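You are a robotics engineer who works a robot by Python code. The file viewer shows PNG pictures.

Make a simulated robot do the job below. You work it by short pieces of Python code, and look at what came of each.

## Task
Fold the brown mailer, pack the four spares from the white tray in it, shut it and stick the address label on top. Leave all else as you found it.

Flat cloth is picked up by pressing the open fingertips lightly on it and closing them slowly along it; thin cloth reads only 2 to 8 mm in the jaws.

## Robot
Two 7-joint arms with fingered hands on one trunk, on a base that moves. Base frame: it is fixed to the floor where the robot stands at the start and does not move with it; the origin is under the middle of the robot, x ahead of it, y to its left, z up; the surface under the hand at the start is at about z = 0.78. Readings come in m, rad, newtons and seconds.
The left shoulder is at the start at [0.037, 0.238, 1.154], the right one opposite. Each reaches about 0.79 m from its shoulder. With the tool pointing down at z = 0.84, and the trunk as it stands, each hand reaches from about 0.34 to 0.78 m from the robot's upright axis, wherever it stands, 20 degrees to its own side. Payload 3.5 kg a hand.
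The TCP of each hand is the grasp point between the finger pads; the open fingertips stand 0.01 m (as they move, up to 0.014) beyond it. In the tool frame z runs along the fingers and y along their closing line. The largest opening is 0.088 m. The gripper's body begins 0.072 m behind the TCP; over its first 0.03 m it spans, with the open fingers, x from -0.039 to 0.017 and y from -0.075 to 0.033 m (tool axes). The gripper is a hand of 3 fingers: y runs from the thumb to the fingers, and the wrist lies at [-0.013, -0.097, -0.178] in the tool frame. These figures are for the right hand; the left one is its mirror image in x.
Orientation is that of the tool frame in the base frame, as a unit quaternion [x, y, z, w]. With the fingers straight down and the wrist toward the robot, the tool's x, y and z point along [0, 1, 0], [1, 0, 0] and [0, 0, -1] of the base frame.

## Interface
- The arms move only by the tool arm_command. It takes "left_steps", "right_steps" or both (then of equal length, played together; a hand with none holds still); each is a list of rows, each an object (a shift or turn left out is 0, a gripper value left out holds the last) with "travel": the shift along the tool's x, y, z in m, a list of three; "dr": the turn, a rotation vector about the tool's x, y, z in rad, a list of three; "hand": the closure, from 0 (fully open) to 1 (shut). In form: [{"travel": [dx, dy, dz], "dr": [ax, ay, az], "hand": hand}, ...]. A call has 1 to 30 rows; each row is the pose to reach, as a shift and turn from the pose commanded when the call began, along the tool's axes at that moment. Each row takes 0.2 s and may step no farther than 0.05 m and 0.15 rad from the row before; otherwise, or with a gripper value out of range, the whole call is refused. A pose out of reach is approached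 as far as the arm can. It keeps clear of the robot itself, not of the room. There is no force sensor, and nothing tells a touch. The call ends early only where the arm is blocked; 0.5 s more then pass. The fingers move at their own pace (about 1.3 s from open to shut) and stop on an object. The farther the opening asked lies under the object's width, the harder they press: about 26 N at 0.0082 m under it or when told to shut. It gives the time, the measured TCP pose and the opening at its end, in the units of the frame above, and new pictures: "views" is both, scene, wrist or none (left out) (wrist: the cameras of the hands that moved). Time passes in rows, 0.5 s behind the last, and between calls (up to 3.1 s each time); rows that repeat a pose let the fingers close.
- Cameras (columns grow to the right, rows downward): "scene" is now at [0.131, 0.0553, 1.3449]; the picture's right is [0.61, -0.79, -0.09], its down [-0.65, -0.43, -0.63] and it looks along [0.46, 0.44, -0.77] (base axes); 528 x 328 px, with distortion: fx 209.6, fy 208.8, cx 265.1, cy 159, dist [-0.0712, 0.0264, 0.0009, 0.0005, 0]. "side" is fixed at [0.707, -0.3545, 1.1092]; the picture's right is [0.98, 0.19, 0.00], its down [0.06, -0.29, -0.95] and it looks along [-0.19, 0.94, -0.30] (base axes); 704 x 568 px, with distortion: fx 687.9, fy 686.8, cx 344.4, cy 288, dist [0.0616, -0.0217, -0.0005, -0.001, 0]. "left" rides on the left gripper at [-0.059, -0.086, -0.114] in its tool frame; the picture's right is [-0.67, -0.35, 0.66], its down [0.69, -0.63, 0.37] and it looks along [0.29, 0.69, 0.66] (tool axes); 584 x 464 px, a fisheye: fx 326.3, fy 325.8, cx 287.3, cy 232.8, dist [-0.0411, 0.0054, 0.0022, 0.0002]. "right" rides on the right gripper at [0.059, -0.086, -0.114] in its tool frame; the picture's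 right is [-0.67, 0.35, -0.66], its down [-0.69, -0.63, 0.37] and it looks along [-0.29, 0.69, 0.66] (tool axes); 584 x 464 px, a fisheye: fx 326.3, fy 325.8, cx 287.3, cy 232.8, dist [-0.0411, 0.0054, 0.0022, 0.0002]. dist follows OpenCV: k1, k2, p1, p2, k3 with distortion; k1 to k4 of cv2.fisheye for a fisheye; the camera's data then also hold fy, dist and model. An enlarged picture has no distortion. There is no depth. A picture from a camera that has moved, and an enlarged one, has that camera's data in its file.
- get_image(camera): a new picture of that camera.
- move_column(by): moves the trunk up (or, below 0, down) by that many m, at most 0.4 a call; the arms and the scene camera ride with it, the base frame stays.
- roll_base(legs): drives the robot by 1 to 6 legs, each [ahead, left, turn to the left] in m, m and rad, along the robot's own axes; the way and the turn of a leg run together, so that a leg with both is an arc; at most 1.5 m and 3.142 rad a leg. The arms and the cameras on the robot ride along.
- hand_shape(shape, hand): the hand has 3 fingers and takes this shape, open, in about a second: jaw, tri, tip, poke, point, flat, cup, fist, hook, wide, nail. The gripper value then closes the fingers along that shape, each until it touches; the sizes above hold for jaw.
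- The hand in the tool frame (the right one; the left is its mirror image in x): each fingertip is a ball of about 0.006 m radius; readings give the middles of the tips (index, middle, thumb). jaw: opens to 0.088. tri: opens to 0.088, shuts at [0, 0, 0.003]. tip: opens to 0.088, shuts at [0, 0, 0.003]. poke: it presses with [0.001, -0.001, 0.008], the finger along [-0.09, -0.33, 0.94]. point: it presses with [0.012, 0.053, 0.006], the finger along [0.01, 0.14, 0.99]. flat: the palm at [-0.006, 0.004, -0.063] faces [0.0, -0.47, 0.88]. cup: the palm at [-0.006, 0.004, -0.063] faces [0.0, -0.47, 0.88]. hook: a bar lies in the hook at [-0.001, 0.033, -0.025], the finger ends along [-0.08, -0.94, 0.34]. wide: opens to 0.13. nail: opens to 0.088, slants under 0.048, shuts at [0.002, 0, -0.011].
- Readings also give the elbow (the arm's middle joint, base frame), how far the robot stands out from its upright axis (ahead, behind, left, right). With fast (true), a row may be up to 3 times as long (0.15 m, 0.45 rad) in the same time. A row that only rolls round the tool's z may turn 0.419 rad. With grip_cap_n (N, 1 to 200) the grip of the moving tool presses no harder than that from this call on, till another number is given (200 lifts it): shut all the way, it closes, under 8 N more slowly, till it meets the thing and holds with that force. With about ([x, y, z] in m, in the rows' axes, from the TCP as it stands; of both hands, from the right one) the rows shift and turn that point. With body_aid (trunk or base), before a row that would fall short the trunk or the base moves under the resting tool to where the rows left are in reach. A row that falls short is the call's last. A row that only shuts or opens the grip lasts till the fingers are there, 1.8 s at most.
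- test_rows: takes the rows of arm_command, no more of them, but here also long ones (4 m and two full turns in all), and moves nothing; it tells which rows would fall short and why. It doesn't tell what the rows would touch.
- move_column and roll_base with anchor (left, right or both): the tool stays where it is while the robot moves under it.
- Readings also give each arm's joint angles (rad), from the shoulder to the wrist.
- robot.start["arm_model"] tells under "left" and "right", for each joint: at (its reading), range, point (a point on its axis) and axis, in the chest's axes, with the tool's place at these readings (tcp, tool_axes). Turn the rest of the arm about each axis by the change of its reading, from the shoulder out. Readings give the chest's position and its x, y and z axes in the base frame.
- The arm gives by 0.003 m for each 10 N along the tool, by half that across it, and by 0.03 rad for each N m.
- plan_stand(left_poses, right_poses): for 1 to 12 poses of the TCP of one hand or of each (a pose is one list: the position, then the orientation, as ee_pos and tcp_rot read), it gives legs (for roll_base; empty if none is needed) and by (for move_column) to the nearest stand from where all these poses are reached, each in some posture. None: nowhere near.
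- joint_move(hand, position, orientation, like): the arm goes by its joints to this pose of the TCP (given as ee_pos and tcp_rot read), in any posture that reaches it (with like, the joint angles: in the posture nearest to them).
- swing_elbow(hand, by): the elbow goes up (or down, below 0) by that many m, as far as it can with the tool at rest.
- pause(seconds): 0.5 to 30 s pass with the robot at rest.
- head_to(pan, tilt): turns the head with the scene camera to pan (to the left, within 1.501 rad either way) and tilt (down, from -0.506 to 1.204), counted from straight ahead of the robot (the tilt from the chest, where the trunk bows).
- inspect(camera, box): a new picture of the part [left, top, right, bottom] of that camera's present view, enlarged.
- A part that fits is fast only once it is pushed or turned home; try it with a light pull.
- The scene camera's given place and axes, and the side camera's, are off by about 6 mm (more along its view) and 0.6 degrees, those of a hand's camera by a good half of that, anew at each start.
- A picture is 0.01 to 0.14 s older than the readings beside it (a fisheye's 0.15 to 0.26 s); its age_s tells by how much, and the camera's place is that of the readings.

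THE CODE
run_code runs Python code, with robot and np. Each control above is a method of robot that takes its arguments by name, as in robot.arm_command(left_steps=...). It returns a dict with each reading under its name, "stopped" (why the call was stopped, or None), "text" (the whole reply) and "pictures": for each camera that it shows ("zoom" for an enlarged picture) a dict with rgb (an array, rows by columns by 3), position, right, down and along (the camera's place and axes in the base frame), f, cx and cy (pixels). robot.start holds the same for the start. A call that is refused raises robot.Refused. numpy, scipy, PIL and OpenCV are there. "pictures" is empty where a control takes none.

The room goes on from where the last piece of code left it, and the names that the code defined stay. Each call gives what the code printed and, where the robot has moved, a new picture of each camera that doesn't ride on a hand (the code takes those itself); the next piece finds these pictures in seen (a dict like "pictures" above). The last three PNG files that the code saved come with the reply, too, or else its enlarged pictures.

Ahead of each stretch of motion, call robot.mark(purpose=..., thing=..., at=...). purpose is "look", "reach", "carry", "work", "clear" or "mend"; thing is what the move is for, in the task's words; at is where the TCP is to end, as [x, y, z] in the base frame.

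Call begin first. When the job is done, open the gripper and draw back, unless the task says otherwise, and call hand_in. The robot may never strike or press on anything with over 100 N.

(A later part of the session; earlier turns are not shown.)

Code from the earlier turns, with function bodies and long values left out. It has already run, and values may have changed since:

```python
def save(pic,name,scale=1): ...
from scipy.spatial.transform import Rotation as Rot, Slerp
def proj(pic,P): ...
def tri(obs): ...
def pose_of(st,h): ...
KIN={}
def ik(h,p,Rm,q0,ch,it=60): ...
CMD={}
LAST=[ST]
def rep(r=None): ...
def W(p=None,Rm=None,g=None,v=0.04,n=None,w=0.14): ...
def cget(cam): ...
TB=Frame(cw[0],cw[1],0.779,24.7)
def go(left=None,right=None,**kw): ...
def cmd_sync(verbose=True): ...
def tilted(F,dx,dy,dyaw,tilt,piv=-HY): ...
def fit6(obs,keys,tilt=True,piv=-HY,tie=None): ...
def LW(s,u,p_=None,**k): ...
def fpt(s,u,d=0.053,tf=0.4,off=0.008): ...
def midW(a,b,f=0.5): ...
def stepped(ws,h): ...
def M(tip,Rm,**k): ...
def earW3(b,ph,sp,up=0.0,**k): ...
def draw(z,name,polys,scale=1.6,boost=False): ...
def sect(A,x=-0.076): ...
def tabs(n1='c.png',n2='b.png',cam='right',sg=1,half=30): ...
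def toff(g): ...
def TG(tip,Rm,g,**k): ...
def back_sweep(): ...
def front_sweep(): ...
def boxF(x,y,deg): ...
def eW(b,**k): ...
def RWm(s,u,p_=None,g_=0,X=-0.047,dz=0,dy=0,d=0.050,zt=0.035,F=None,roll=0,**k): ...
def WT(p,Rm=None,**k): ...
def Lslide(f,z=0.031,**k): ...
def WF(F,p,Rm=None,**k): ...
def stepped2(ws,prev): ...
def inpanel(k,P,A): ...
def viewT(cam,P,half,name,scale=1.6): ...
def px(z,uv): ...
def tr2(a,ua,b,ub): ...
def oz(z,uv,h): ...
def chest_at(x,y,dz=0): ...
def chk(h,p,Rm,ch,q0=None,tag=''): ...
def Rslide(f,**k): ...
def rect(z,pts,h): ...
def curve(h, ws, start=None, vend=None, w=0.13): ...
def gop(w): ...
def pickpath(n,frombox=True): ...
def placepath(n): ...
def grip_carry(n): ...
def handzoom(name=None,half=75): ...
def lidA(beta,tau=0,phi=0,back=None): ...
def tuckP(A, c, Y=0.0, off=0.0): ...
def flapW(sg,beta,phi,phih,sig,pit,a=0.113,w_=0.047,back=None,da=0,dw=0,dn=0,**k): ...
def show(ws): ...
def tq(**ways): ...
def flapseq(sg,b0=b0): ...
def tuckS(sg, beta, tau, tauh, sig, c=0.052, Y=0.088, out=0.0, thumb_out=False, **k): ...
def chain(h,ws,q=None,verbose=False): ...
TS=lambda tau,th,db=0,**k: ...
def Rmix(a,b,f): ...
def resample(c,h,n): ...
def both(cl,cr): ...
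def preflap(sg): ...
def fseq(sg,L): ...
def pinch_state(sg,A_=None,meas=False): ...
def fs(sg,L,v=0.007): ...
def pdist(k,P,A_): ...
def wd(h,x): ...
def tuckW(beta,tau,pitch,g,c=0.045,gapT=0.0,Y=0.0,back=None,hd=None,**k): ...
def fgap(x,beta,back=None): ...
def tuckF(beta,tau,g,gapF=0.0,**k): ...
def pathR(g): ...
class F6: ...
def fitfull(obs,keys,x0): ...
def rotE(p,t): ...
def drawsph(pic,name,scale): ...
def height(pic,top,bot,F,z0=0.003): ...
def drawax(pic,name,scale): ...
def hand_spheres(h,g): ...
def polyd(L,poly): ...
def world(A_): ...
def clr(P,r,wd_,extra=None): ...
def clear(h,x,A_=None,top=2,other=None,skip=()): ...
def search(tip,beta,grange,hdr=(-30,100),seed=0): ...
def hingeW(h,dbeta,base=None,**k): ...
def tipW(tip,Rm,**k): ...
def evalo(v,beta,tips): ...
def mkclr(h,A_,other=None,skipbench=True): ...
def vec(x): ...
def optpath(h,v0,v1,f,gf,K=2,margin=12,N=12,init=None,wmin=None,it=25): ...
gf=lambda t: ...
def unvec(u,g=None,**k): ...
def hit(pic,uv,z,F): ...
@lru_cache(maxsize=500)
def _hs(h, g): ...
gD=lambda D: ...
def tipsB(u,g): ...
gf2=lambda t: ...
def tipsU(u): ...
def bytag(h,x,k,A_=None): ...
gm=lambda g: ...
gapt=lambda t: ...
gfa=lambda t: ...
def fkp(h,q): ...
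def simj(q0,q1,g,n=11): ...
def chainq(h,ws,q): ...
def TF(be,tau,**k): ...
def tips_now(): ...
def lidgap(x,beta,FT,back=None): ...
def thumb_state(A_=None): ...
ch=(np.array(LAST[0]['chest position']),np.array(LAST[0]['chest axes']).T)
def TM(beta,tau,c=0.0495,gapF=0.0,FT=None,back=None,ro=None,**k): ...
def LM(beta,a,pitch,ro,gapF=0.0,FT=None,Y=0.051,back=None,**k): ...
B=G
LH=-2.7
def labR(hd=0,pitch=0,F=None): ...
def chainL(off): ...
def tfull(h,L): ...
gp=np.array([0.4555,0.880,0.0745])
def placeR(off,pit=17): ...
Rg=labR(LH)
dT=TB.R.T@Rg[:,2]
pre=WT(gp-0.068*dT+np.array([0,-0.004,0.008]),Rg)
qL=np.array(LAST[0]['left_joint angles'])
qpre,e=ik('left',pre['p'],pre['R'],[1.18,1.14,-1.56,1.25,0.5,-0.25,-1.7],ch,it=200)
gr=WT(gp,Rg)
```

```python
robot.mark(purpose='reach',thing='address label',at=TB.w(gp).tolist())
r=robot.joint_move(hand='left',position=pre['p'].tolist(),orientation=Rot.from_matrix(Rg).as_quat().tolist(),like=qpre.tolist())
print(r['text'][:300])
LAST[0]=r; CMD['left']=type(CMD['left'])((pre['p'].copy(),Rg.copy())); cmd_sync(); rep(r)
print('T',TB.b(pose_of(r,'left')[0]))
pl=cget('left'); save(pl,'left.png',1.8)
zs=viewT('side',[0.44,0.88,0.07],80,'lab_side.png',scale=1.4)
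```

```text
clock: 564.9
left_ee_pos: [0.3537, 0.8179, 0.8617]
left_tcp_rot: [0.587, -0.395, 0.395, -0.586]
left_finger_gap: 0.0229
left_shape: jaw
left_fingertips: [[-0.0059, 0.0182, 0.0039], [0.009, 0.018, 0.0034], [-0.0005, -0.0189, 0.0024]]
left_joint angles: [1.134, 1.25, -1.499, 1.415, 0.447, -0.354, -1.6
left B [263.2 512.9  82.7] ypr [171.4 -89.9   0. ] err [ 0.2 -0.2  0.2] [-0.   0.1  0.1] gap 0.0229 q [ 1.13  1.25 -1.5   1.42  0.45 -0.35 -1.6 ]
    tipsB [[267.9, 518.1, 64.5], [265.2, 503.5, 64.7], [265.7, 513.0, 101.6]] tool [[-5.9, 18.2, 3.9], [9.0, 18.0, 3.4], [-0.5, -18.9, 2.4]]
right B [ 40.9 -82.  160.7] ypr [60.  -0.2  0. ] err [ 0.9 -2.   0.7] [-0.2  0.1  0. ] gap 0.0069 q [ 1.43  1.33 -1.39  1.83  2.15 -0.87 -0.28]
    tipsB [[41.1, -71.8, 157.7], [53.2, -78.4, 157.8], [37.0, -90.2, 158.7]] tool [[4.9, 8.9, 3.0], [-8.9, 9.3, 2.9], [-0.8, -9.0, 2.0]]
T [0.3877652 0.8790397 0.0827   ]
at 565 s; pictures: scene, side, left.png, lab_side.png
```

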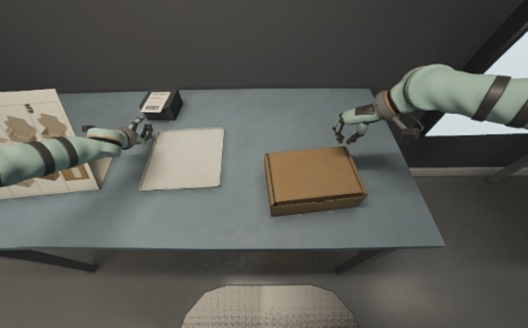

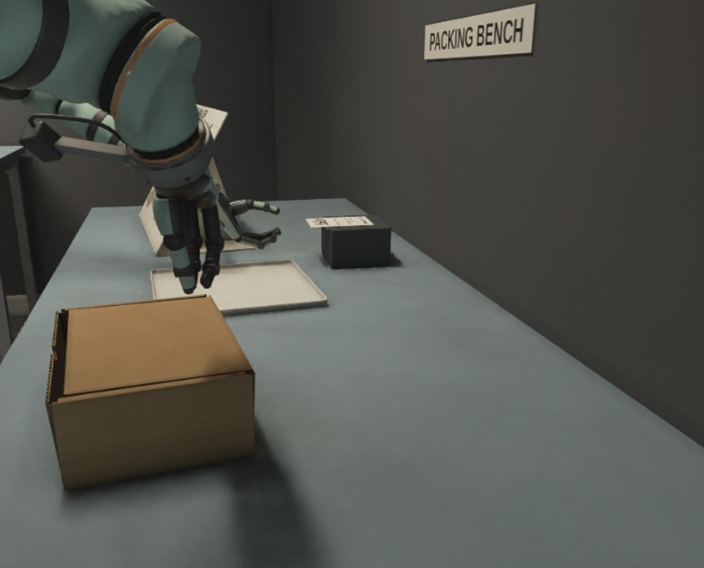

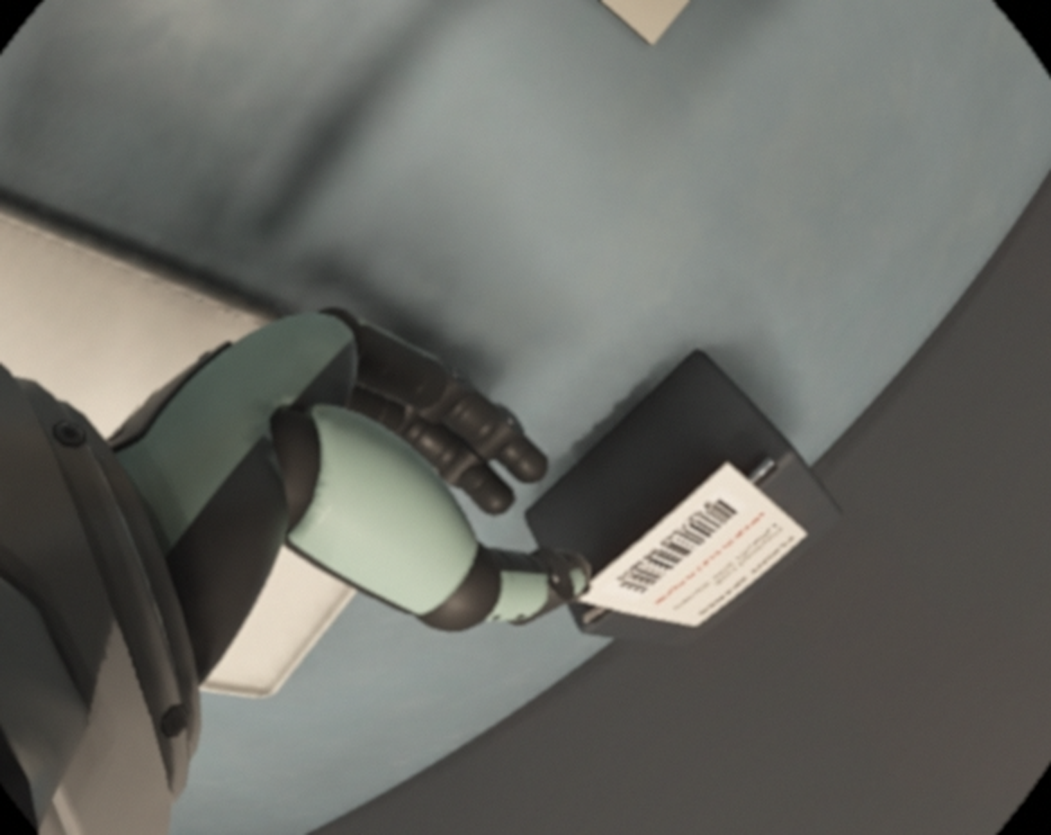

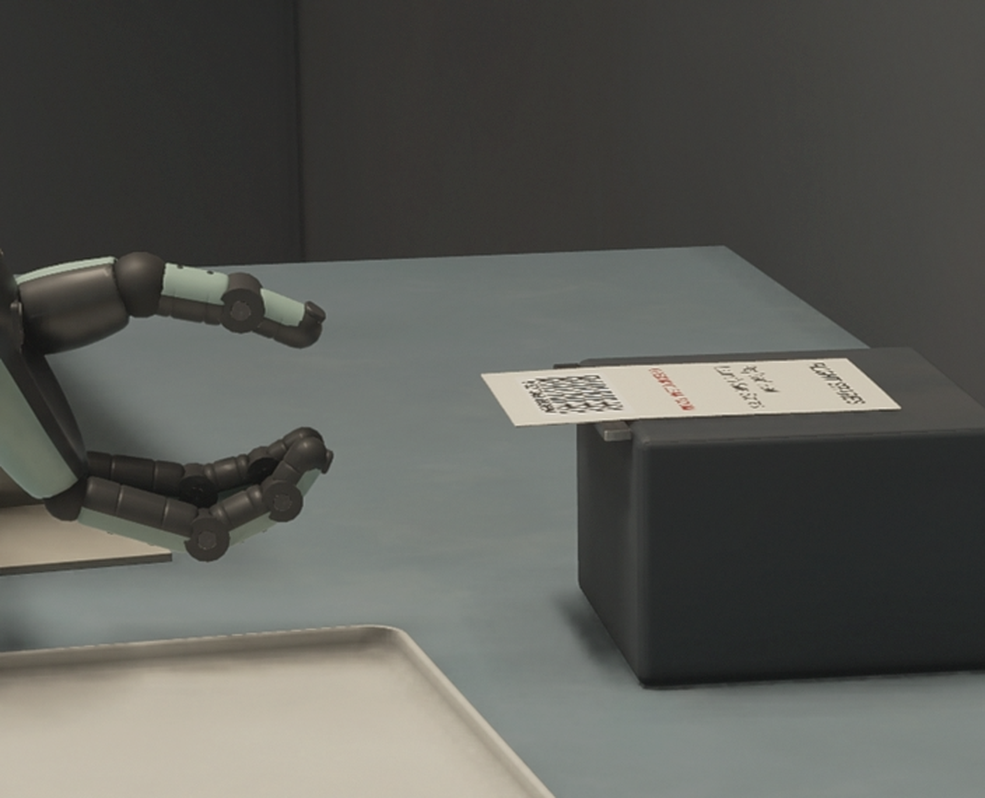

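```python
def sub(pic,uv): return (np.array(uv)+0.5)/pic.get('scale',1)-0.5
pl['scale']=1.8
obs={'nl':[(zs,(481,374)),(pl,(727,462))],'fl':[(zs,(848,358)),(pl,(807,534))],'fr':[(zs,(901,408)),(pl,(697,626))],'nr':[(zs,(514,425)),(pl,(578,598))]}
for k,o in obs.items():
    P,res=tri([(p,sub(p,uv)) for p,uv in o]); print(k,np.round(TB.b(P),4),res, np.round(hit(zs,o[0][1],0.0745,TB),4), np.round(hit(pl,o[1][1],0.0745,TB),4))
p,Q=pose_of(LAST[0],'left'); tips=p+np.array(LAST[0]['left_fingertips'])@Q.as_matrix().T
for t in tips: print(np.round(TB.b(t),4),np.round((np.array(proj(zs,t))+0.5)*1.4-0.5,1),np.round((np.array(proj(pl,t))+0.5)*1.8-0.5,1))
```

```text
nl [0.4509 0.9206 0.0734] [0.0012, 0.0012] [0.4514 0.9203 0.0745] [0.4466 0.921  0.0745]
fl [0.5657 0.9147 0.0745] [0.0007, 0.0007] [0.5667 0.9178 0.0745] [0.5633 0.9149 0.0745]
fr [0.5609 0.8387 0.0748] [0.0004, 0.0004] [0.562  0.8419 0.0745] [0.5605 0.8387 0.0745]
nr [0.4471 0.8458 0.0745] [0.0001, 0.0001] [0.447  0.8456 0.0745] [0.4472 0.8458 0.0745]
[0.3919 0.8847 0.0645] [305.6 440.4] [539.5 470.4]
[0.3907 0.8699 0.0647] [309.  450.5] [504.7 502.8]
[0.3902 0.8794 0.1016] [298.7 319.4] [574.8 580.7]
at 565 s; pictures: none, as the robot has not moved
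```

```python
gp=np.array([0.4555,0.8825,0.0755])
robot.mark(purpose='reach',thing='address label',at=TB.w(gp).tolist())
L=curve('left',[WT(gp-0.035*dT+[0,0,0.001],Rg,v=0.022),WT(gp,Rg,v=0.012)])
print(len(L),tq(left=L))
r=go(left=L); rep(r); print('T',TB.b(pose_of(r,'left')[0]))
pl=cget('left'); save(pl,'left.png',1.8)
zs=viewT('side',[0.46,0.88,0.07],60,'lab_side.png',scale=1.4)
```

```text
5 every row is in reach
left B [331.7 509.9  77.5] ypr [171.3 -89.8   0.2] err [0.7 0.6 2. ] [-0.2  0.2 -0.1] gap 0.0229 q [ 1.35  1.   -1.84  0.97  0.64 -0.08 -1.71]
    tipsB [[336.3, 515.1, 59.3], [333.6, 500.4, 59.5], [334.2, 510.1, 96.4]] tool [[-5.9, 18.2, 3.9], [9.0, 18.0, 3.4], [-0.5, -18.9, 2.4]]
right B [ 40.7 -82.1 160.8] ypr [60.  -0.2  0. ] err [ 0.7 -2.1  0.8] [-0.2  0.1  0. ] gap 0.0069 q [ 1.43  1.33 -1.39  1.83  2.15 -0.87 -0.28]
    tipsB [[40.9, -71.9, 157.8], [53.0, -78.5, 157.9], [36.9, -90.3, 158.8]] tool [[4.9, 8.9, 3.0], [-8.9, 9.3, 2.9], [-0.8, -9.0, 2.0]]
left B [331.7 509.9  77.5] ypr [171.3 -89.8   0.2] err [0.7 0.6 2. ] [-0.2  0.2 -0.1] gap 0.0229 q [ 1.35  1.   -1.84  0.97  0.64 -0.08 -1.71]
    tipsB [[336.3, 515.1, 59.3], [333.6, 500.4, 59.5], [334.2, 510.1, 96.4]] tool [[-5.9, 18.2, 3.9], [9.0, 18.0, 3.4], [-0.5, -18.9, 2.4]]
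right B [ 40.7 -82.1 160.8] ypr [60.  -0.2  0. ] err [ 0.7 -2.1  0.8] [-0.2  0.1  0. ] gap 0.0069 q [ 1.43  1.33 -1.39  1.83  2.15 -0.87 -0.28]
    tipsB [[40.9, -71.9, 157.8], [53.0, -78.5, 157.9], [36.9, -90.3, 158.8]] tool [[4.9, 8.9, 3.0], [-8.9, 9.3, 2.9], [-0.8, -9.0, 2.0]]
T [0.4561362  0.88314534 0.0775    ]
at 566 s; pictures: scene, side, left.png, lab_side.png
```

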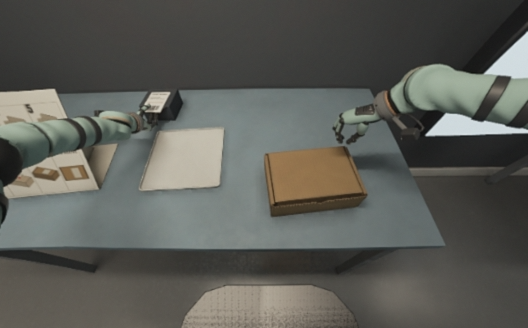

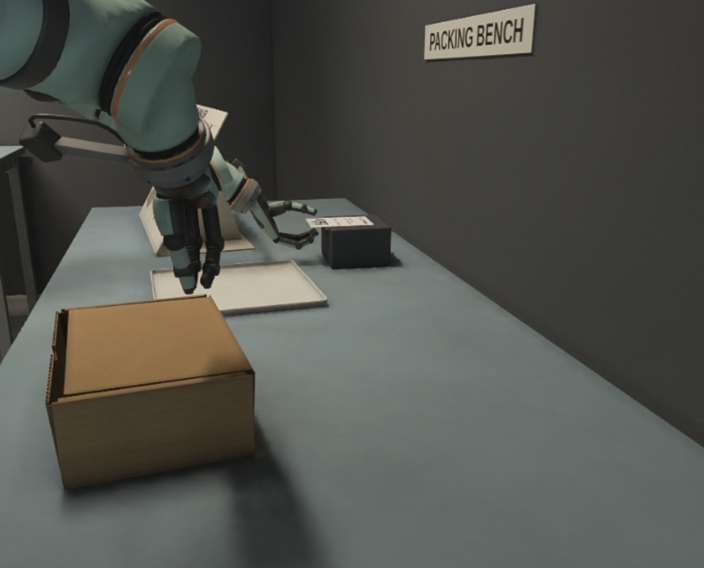

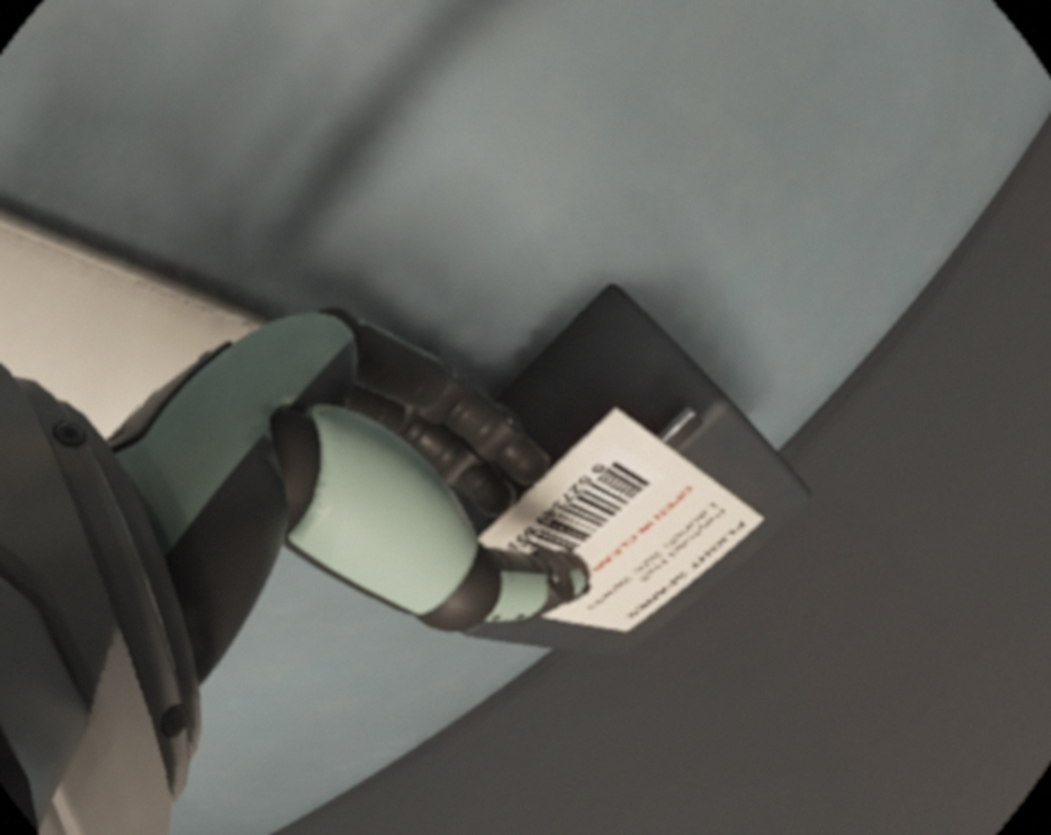

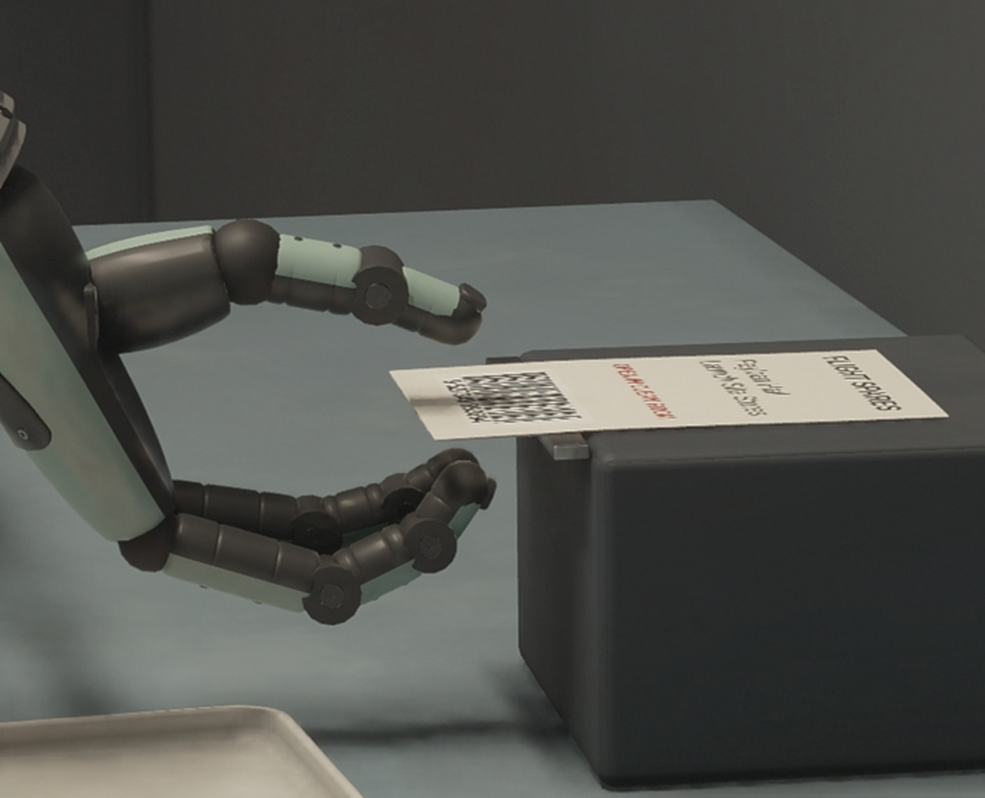

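```python
r=go(left=[dict(p=None,R=None,g=1.0,v=0.04,n=1,w=0.14)],grip_cap_n=15); print('T',TB.b(pose_of(r,'left')[0]))
pl=cget('left'); save(pl,'left.png',1.8)
zs=viewT('side',[0.46,0.88,0.07],60,'lab_side.png',scale=1.4)
```

```text
left B [332.4 511.9  77.3] ypr [ 1.714e+02 -8.980e+01  1.000e-01] err [1.4 2.6 1.8] [-0.1  0.2  0.1] gap 0.0002 q [ 1.35  1.   -1.84  0.97  0.64 -0.08 -1.71]
    tipsB [[335.6, 513.4, 73.9], [334.2, 502.5, 73.5], [334.1, 510.9, 82.5]] tool [[-2.0, 3.4, 3.0], [9.0, 3.8, 3.2], [0.7, -5.2, 1.8]]
right B [ 41.  -81.8 160.6] ypr [60.  -0.2  0. ] err [ 1.  -1.8  0.6] [-0.2  0.1  0. ] gap 0.0069 q [ 1.43  1.33 -1.39  1.83  2.15 -0.87 -0.28]
    tipsB [[41.2, -71.7, 157.6], [53.4, -78.2, 157.7], [37.2, -90.1, 158.6]] tool [[4.9, 8.9, 3.0], [-8.9, 9.3, 2.9], [-0.8, -9.0, 2.0]]
T [0.45665032 0.88522035 0.0773    ]
at 568 s; pictures: scene, side, left.png, lab_side.png
```

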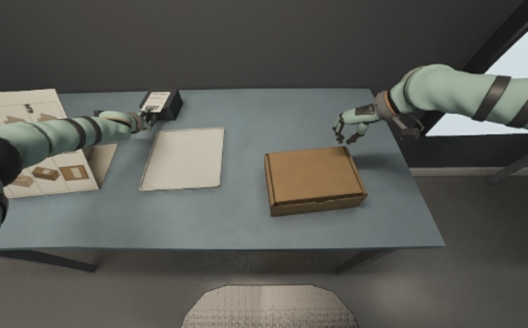

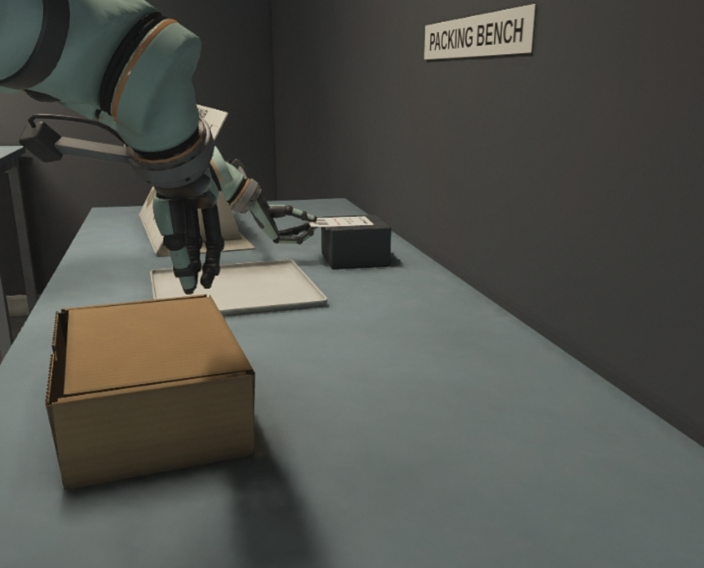

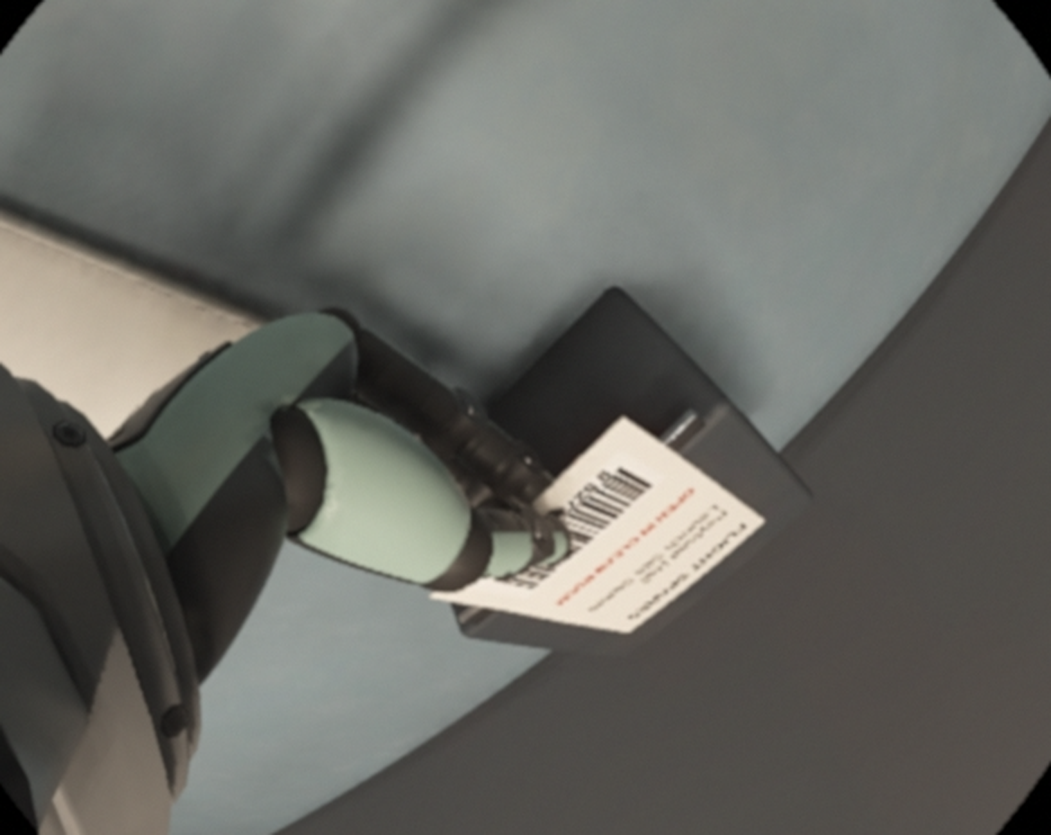

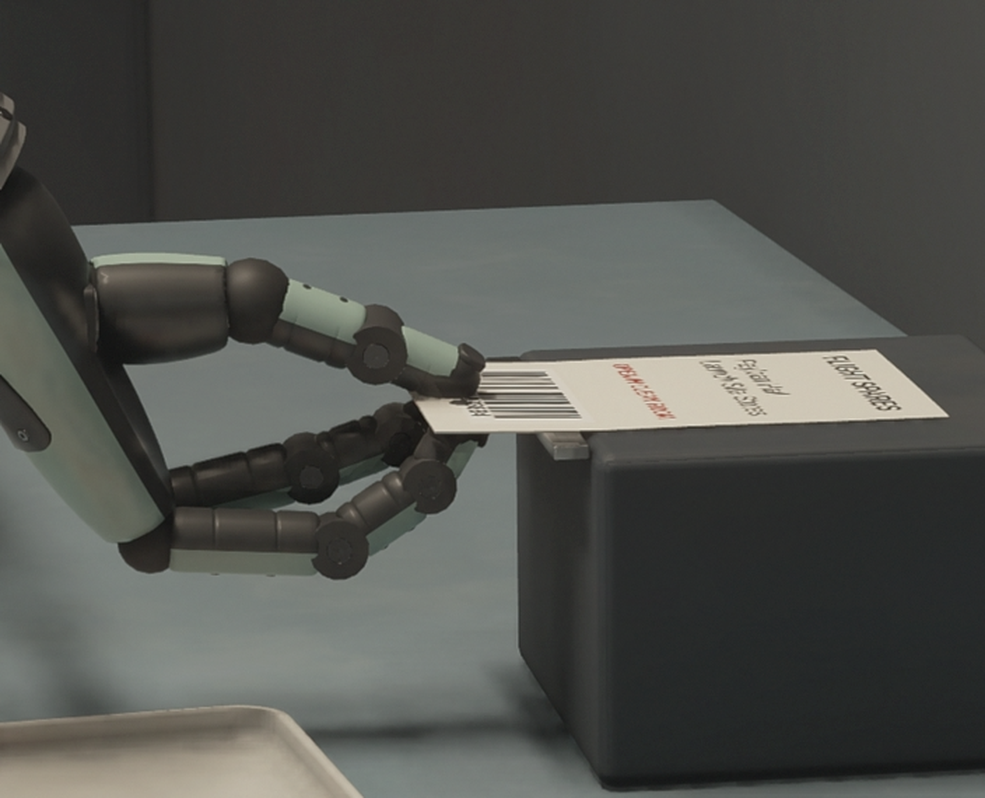

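```python
robot.mark(purpose='work',thing='address label (draw it off the dispenser)',at=TB.w(gp-0.03*dT+[0,0,0.008]).tolist())
L=curve('left',[WT(gp-0.008*dT+[0,0,0.002],Rg,v=0.004),WT(gp-0.03*dT+[0,0,0.008],Rg,v=0.008)])
print(len(L),tq(left=L))
r=go(left=L); print('T',TB.b(pose_of(r,'left')[0]))
pl=cget('left'); save(pl,'left.png',1.8)
zs=viewT('side',[0.46,0.88,0.07],60,'lab_side.png',scale=1.4)
```

```text
5 every row is in reach
left B [301.4 514.2  84.6] ypr [ 1.716e+02 -8.990e+01  1.000e-01] err [0.1 0.4 1.1] [-0.1  0.1  0.3] gap 0.0002 q [ 1.27  1.14 -1.67  1.2   0.55 -0.22 -1.67]
    tipsB [[305.2, 518.2, 83.9], [302.8, 504.4, 81.2], [303.1, 513.2, 90.1]] tool [[-4.5, 0.7, 3.2], [9.5, 3.4, 2.8], [0.7, -5.5, 1.8]]
right B [ 40.5 -81.9 160.9] ypr [60.  -0.2  0. ] err [ 0.5 -1.9  0.9] [-0.2  0.1  0. ] gap 0.0069 q [ 1.43  1.33 -1.39  1.83  2.15 -0.87 -0.28]
    tipsB [[40.7, -71.7, 157.9], [52.8, -78.3, 158.0], [36.7, -90.1, 158.9]] tool [[4.9, 8.9, 3.0], [-8.9, 9.3, 2.9], [-0.8, -9.0, 2.0]]
T [0.42562722 0.88429964 0.0846    ]
at 569 s; pictures: scene, side, left.png, lab_side.png
```

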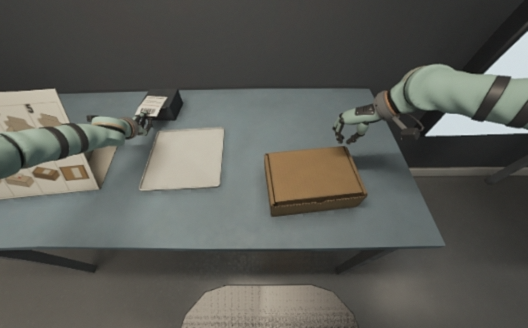

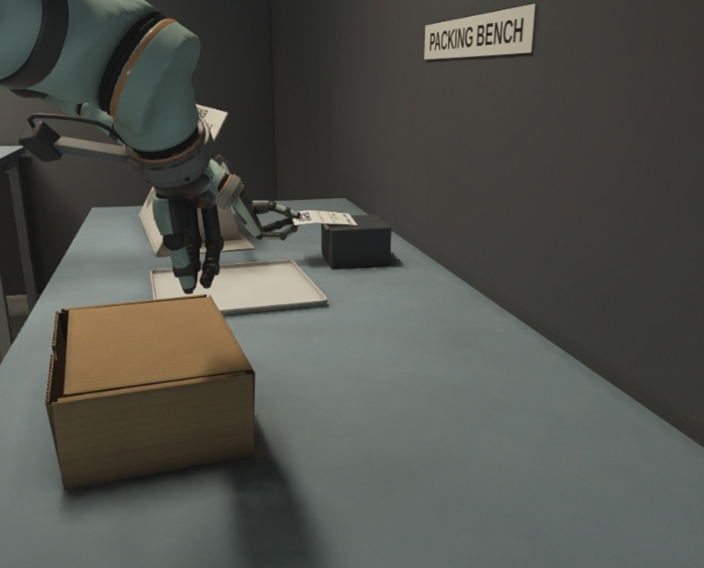

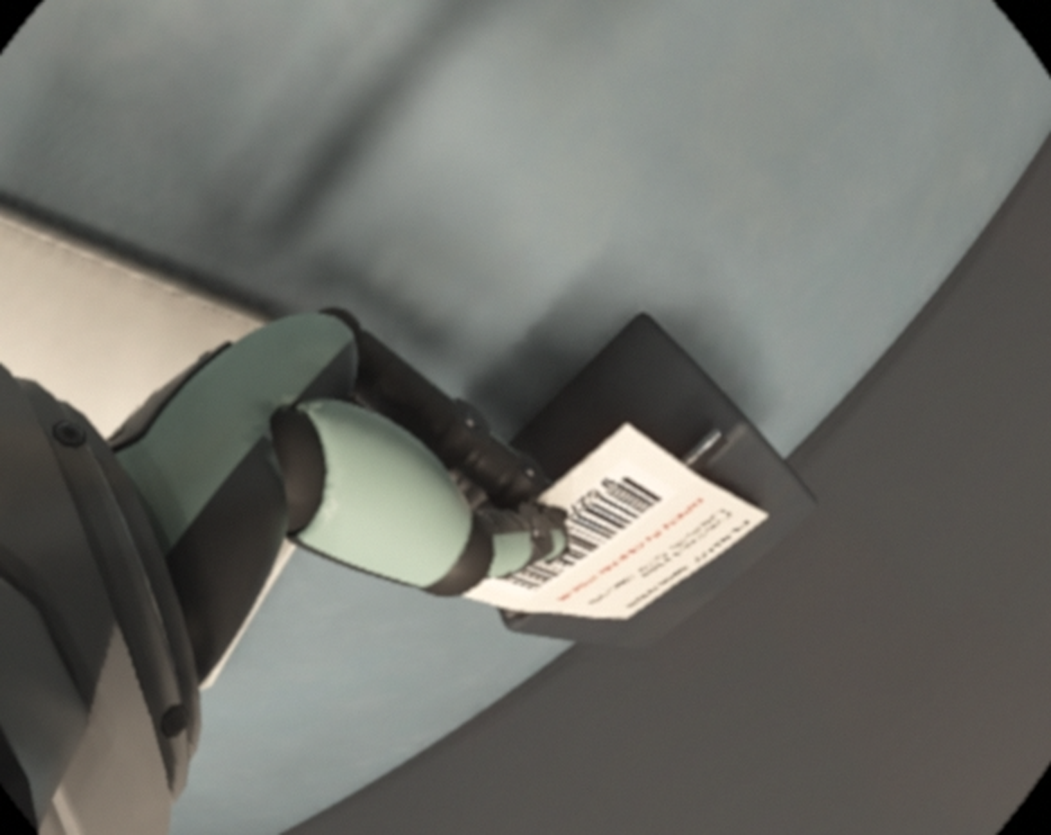

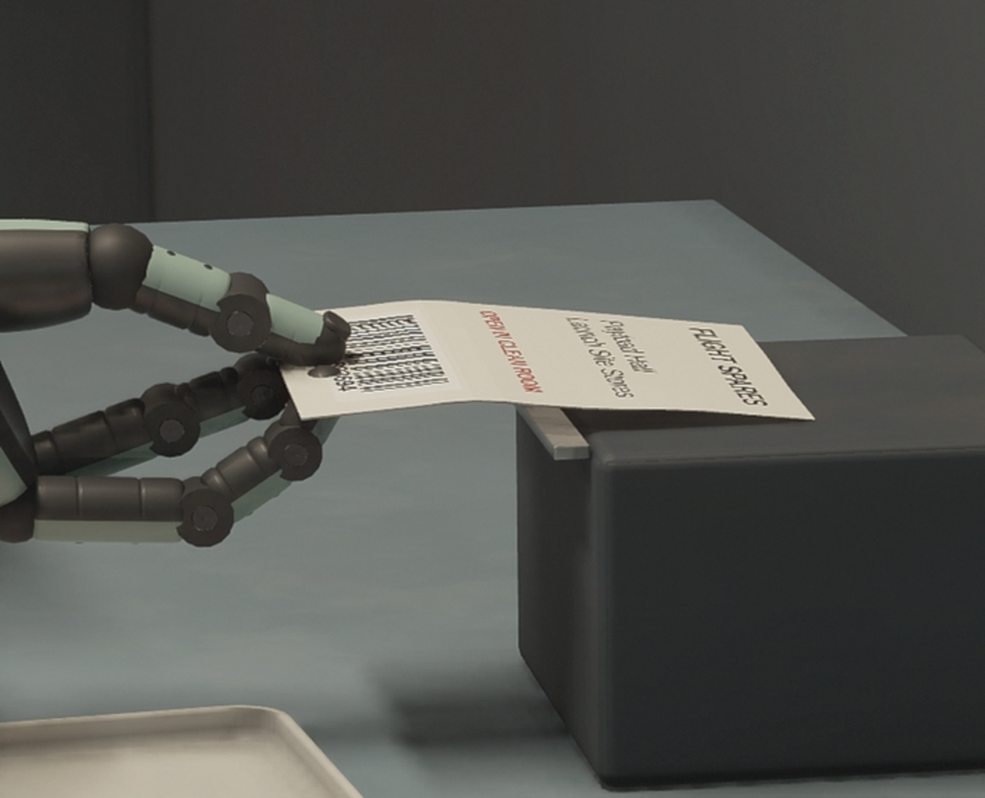

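```python
r2=robot.get_image(camera='left'); print(r2['text'][:900])
z1=viewT('side',[0.43,0.884,0.083],22,'a.png',scale=1.4)
z2=viewT('left',[0.44,0.884,0.083],70,'b.png',scale=1.6)
z3=viewT('scene',[0.46,0.884,0.083],25,'c.png',scale=2)
```

```text
taken
at 569 s; pictures: a.png, b.png, c.png
```

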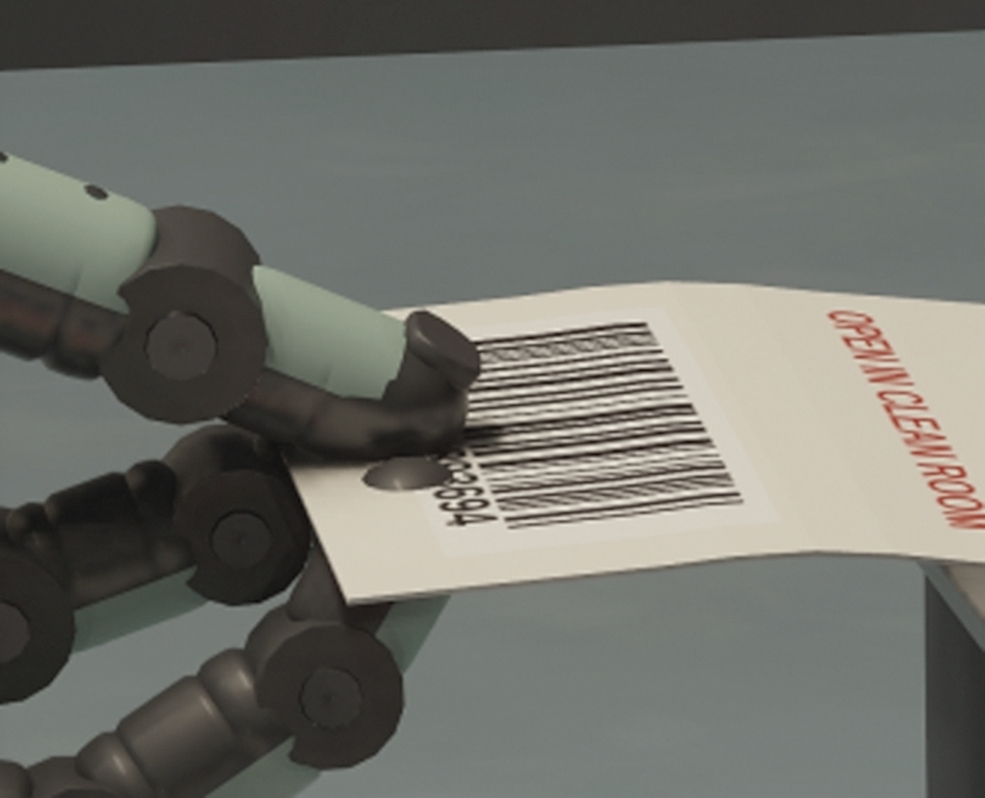

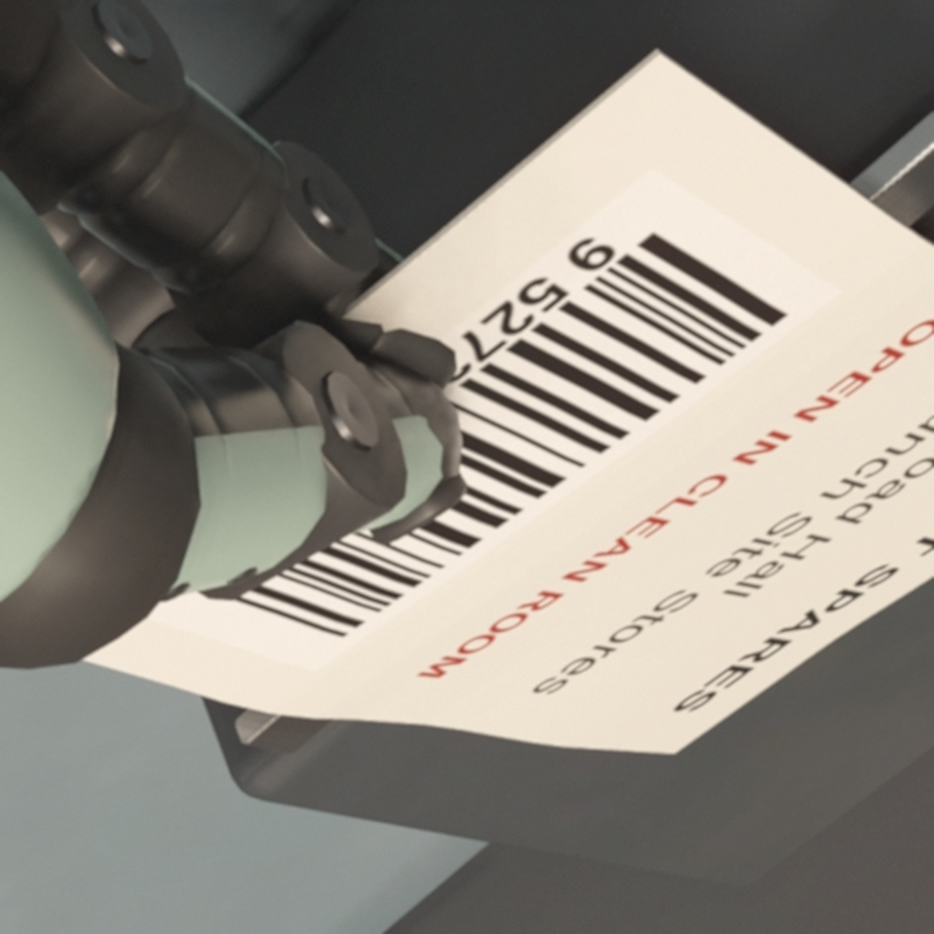

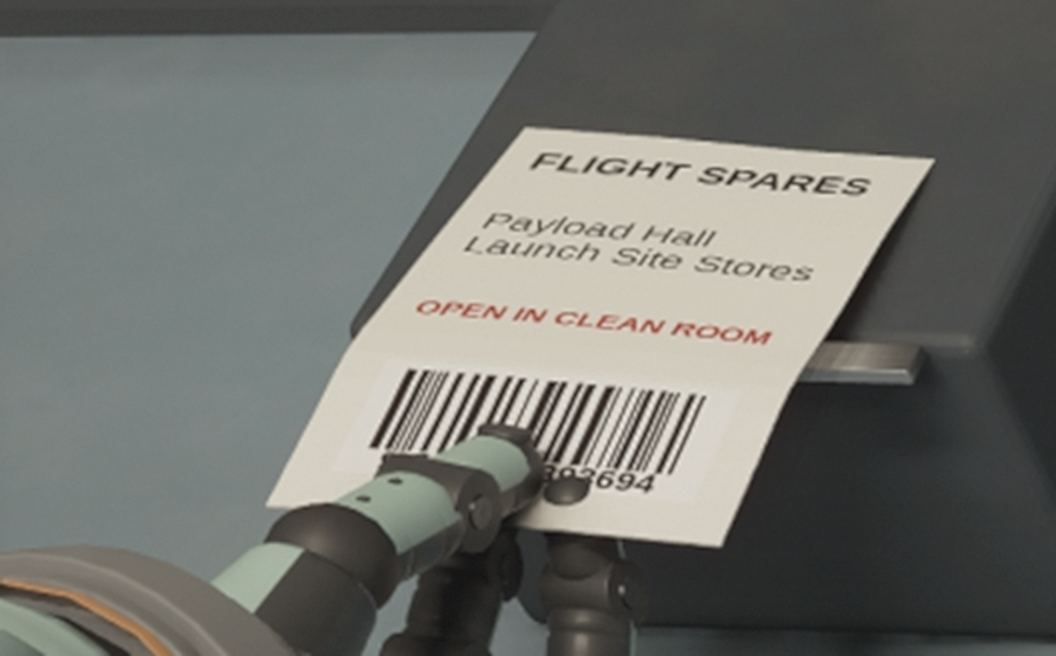

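```python
robot.mark(purpose='carry',thing='address label',at=B.w([-0.045,-0.01,0.112]).tolist())
L=curve('left',[WT([0.415,0.883,0.098],Rg,v=0.008),WT([0.402,0.878,0.125],Rg,v=0.014)])
print(len(L),tq(left=L))
r=go(left=L,grip_cap_n=7); print('T',TB.b(pose_of(r,'left')[0]))
pl=cget('left'); save(pl,'left.png',1.8)
zs=viewT('side',[0.45,0.88,0.09],65,'lab_side.png',scale=1.4)
```

```text
5 every row is in reach
left B [277.  509.5 124.6] ypr [ 1.714e+02 -8.990e+01  1.000e-01] err [-0.3 -0.9 -0.4] [-0.1  0.1  0. ] gap 0.0002 q [ 1.3   1.28 -1.63  1.43  0.63 -0.35 -1.71]
    tipsB [[280.3, 514.0, 122.9], [279.1, 500.7, 120.3], [278.7, 508.5, 130.1]] tool [[-5.0, 1.7, 2.6], [8.4, 4.3, 3.4], [0.7, -5.5, 1.8]]
right B [ 41.3 -82.  160.5] ypr [60.  -0.2  0. ] err [ 1.3 -2.   0.5] [-0.2  0.1  0. ] gap 0.0069 q [ 1.43  1.32 -1.39  1.82  2.15 -0.86 -0.28]
    tipsB [[41.5, -71.9, 157.5], [53.7, -78.4, 157.6], [37.5, -90.2, 158.5]] tool [[4.9, 8.9, 3.0], [-8.9, 9.3, 2.9], [-0.8, -9.0, 2.0]]
T [0.40183417 0.87708159 0.1246    ]
at 571 s; pictures: scene, side, left.png, lab_side.png
```

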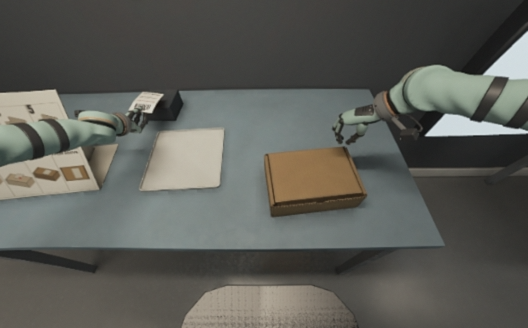

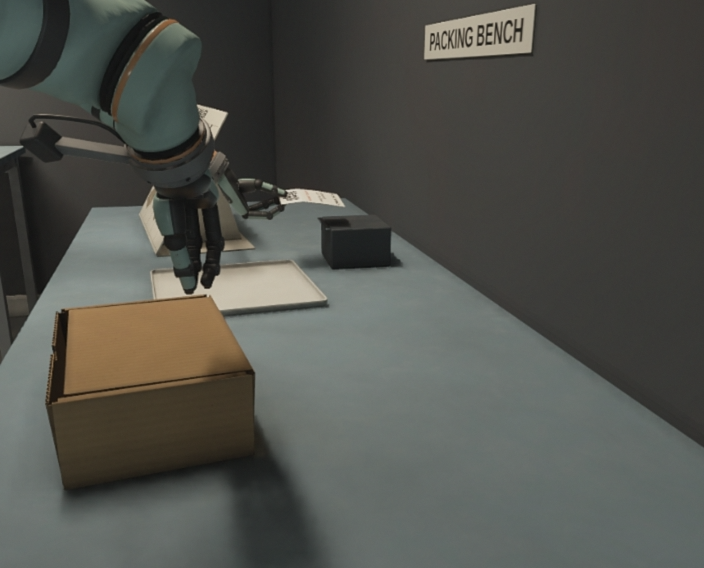

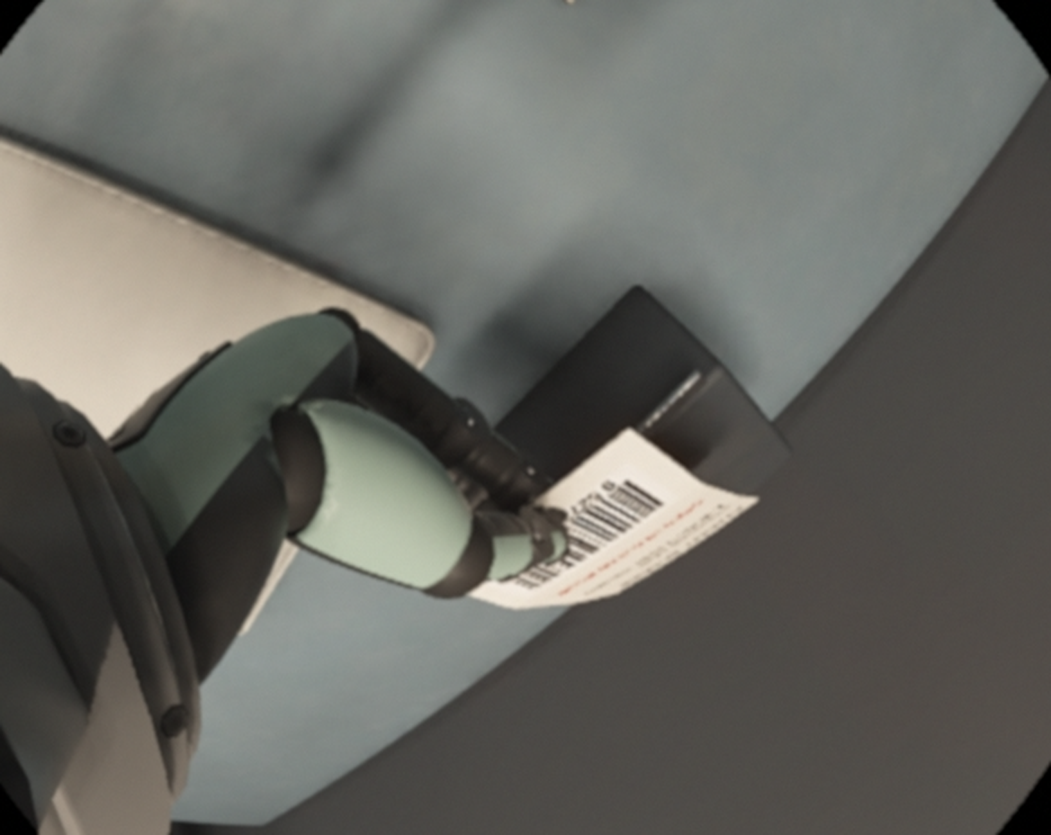

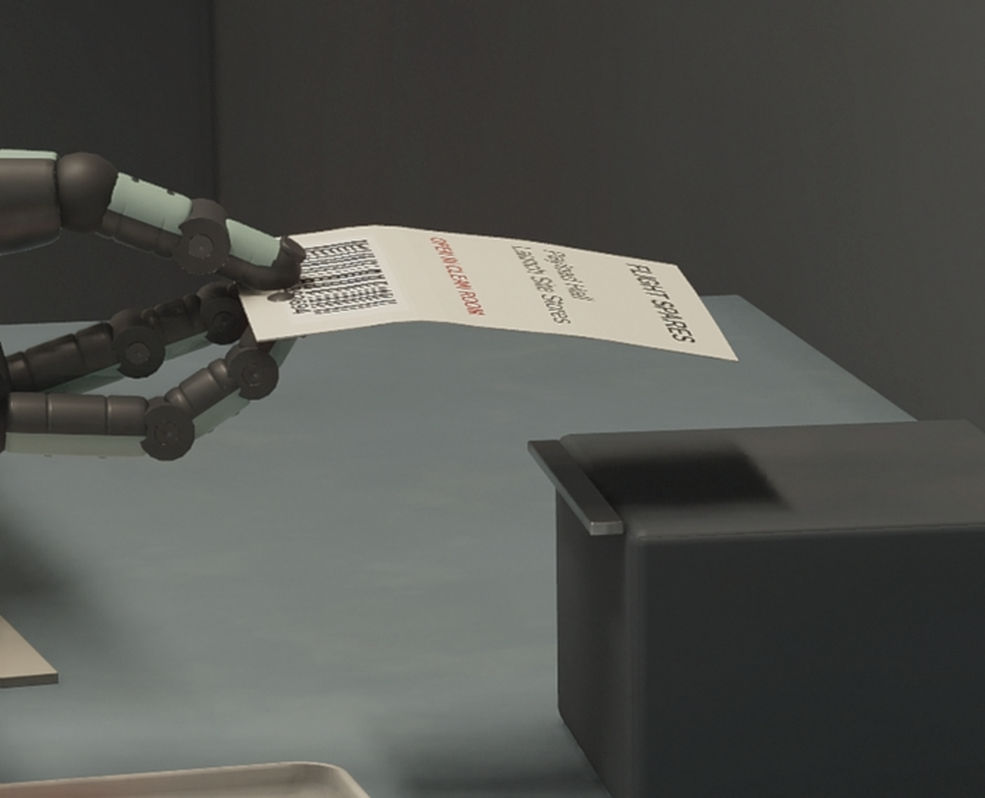

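```python
z1=viewT('side',[0.45,0.88,0.12],50,'a.png',scale=1.5)
z2=viewT('left',[0.43,0.88,0.12],110,'b.png',scale=1.7)
z3=viewT('scene',[0.45,0.88,0.12],25,'c.png',scale=2)
```

```text
at 571 s; pictures: a.png, b.png, c.png
```

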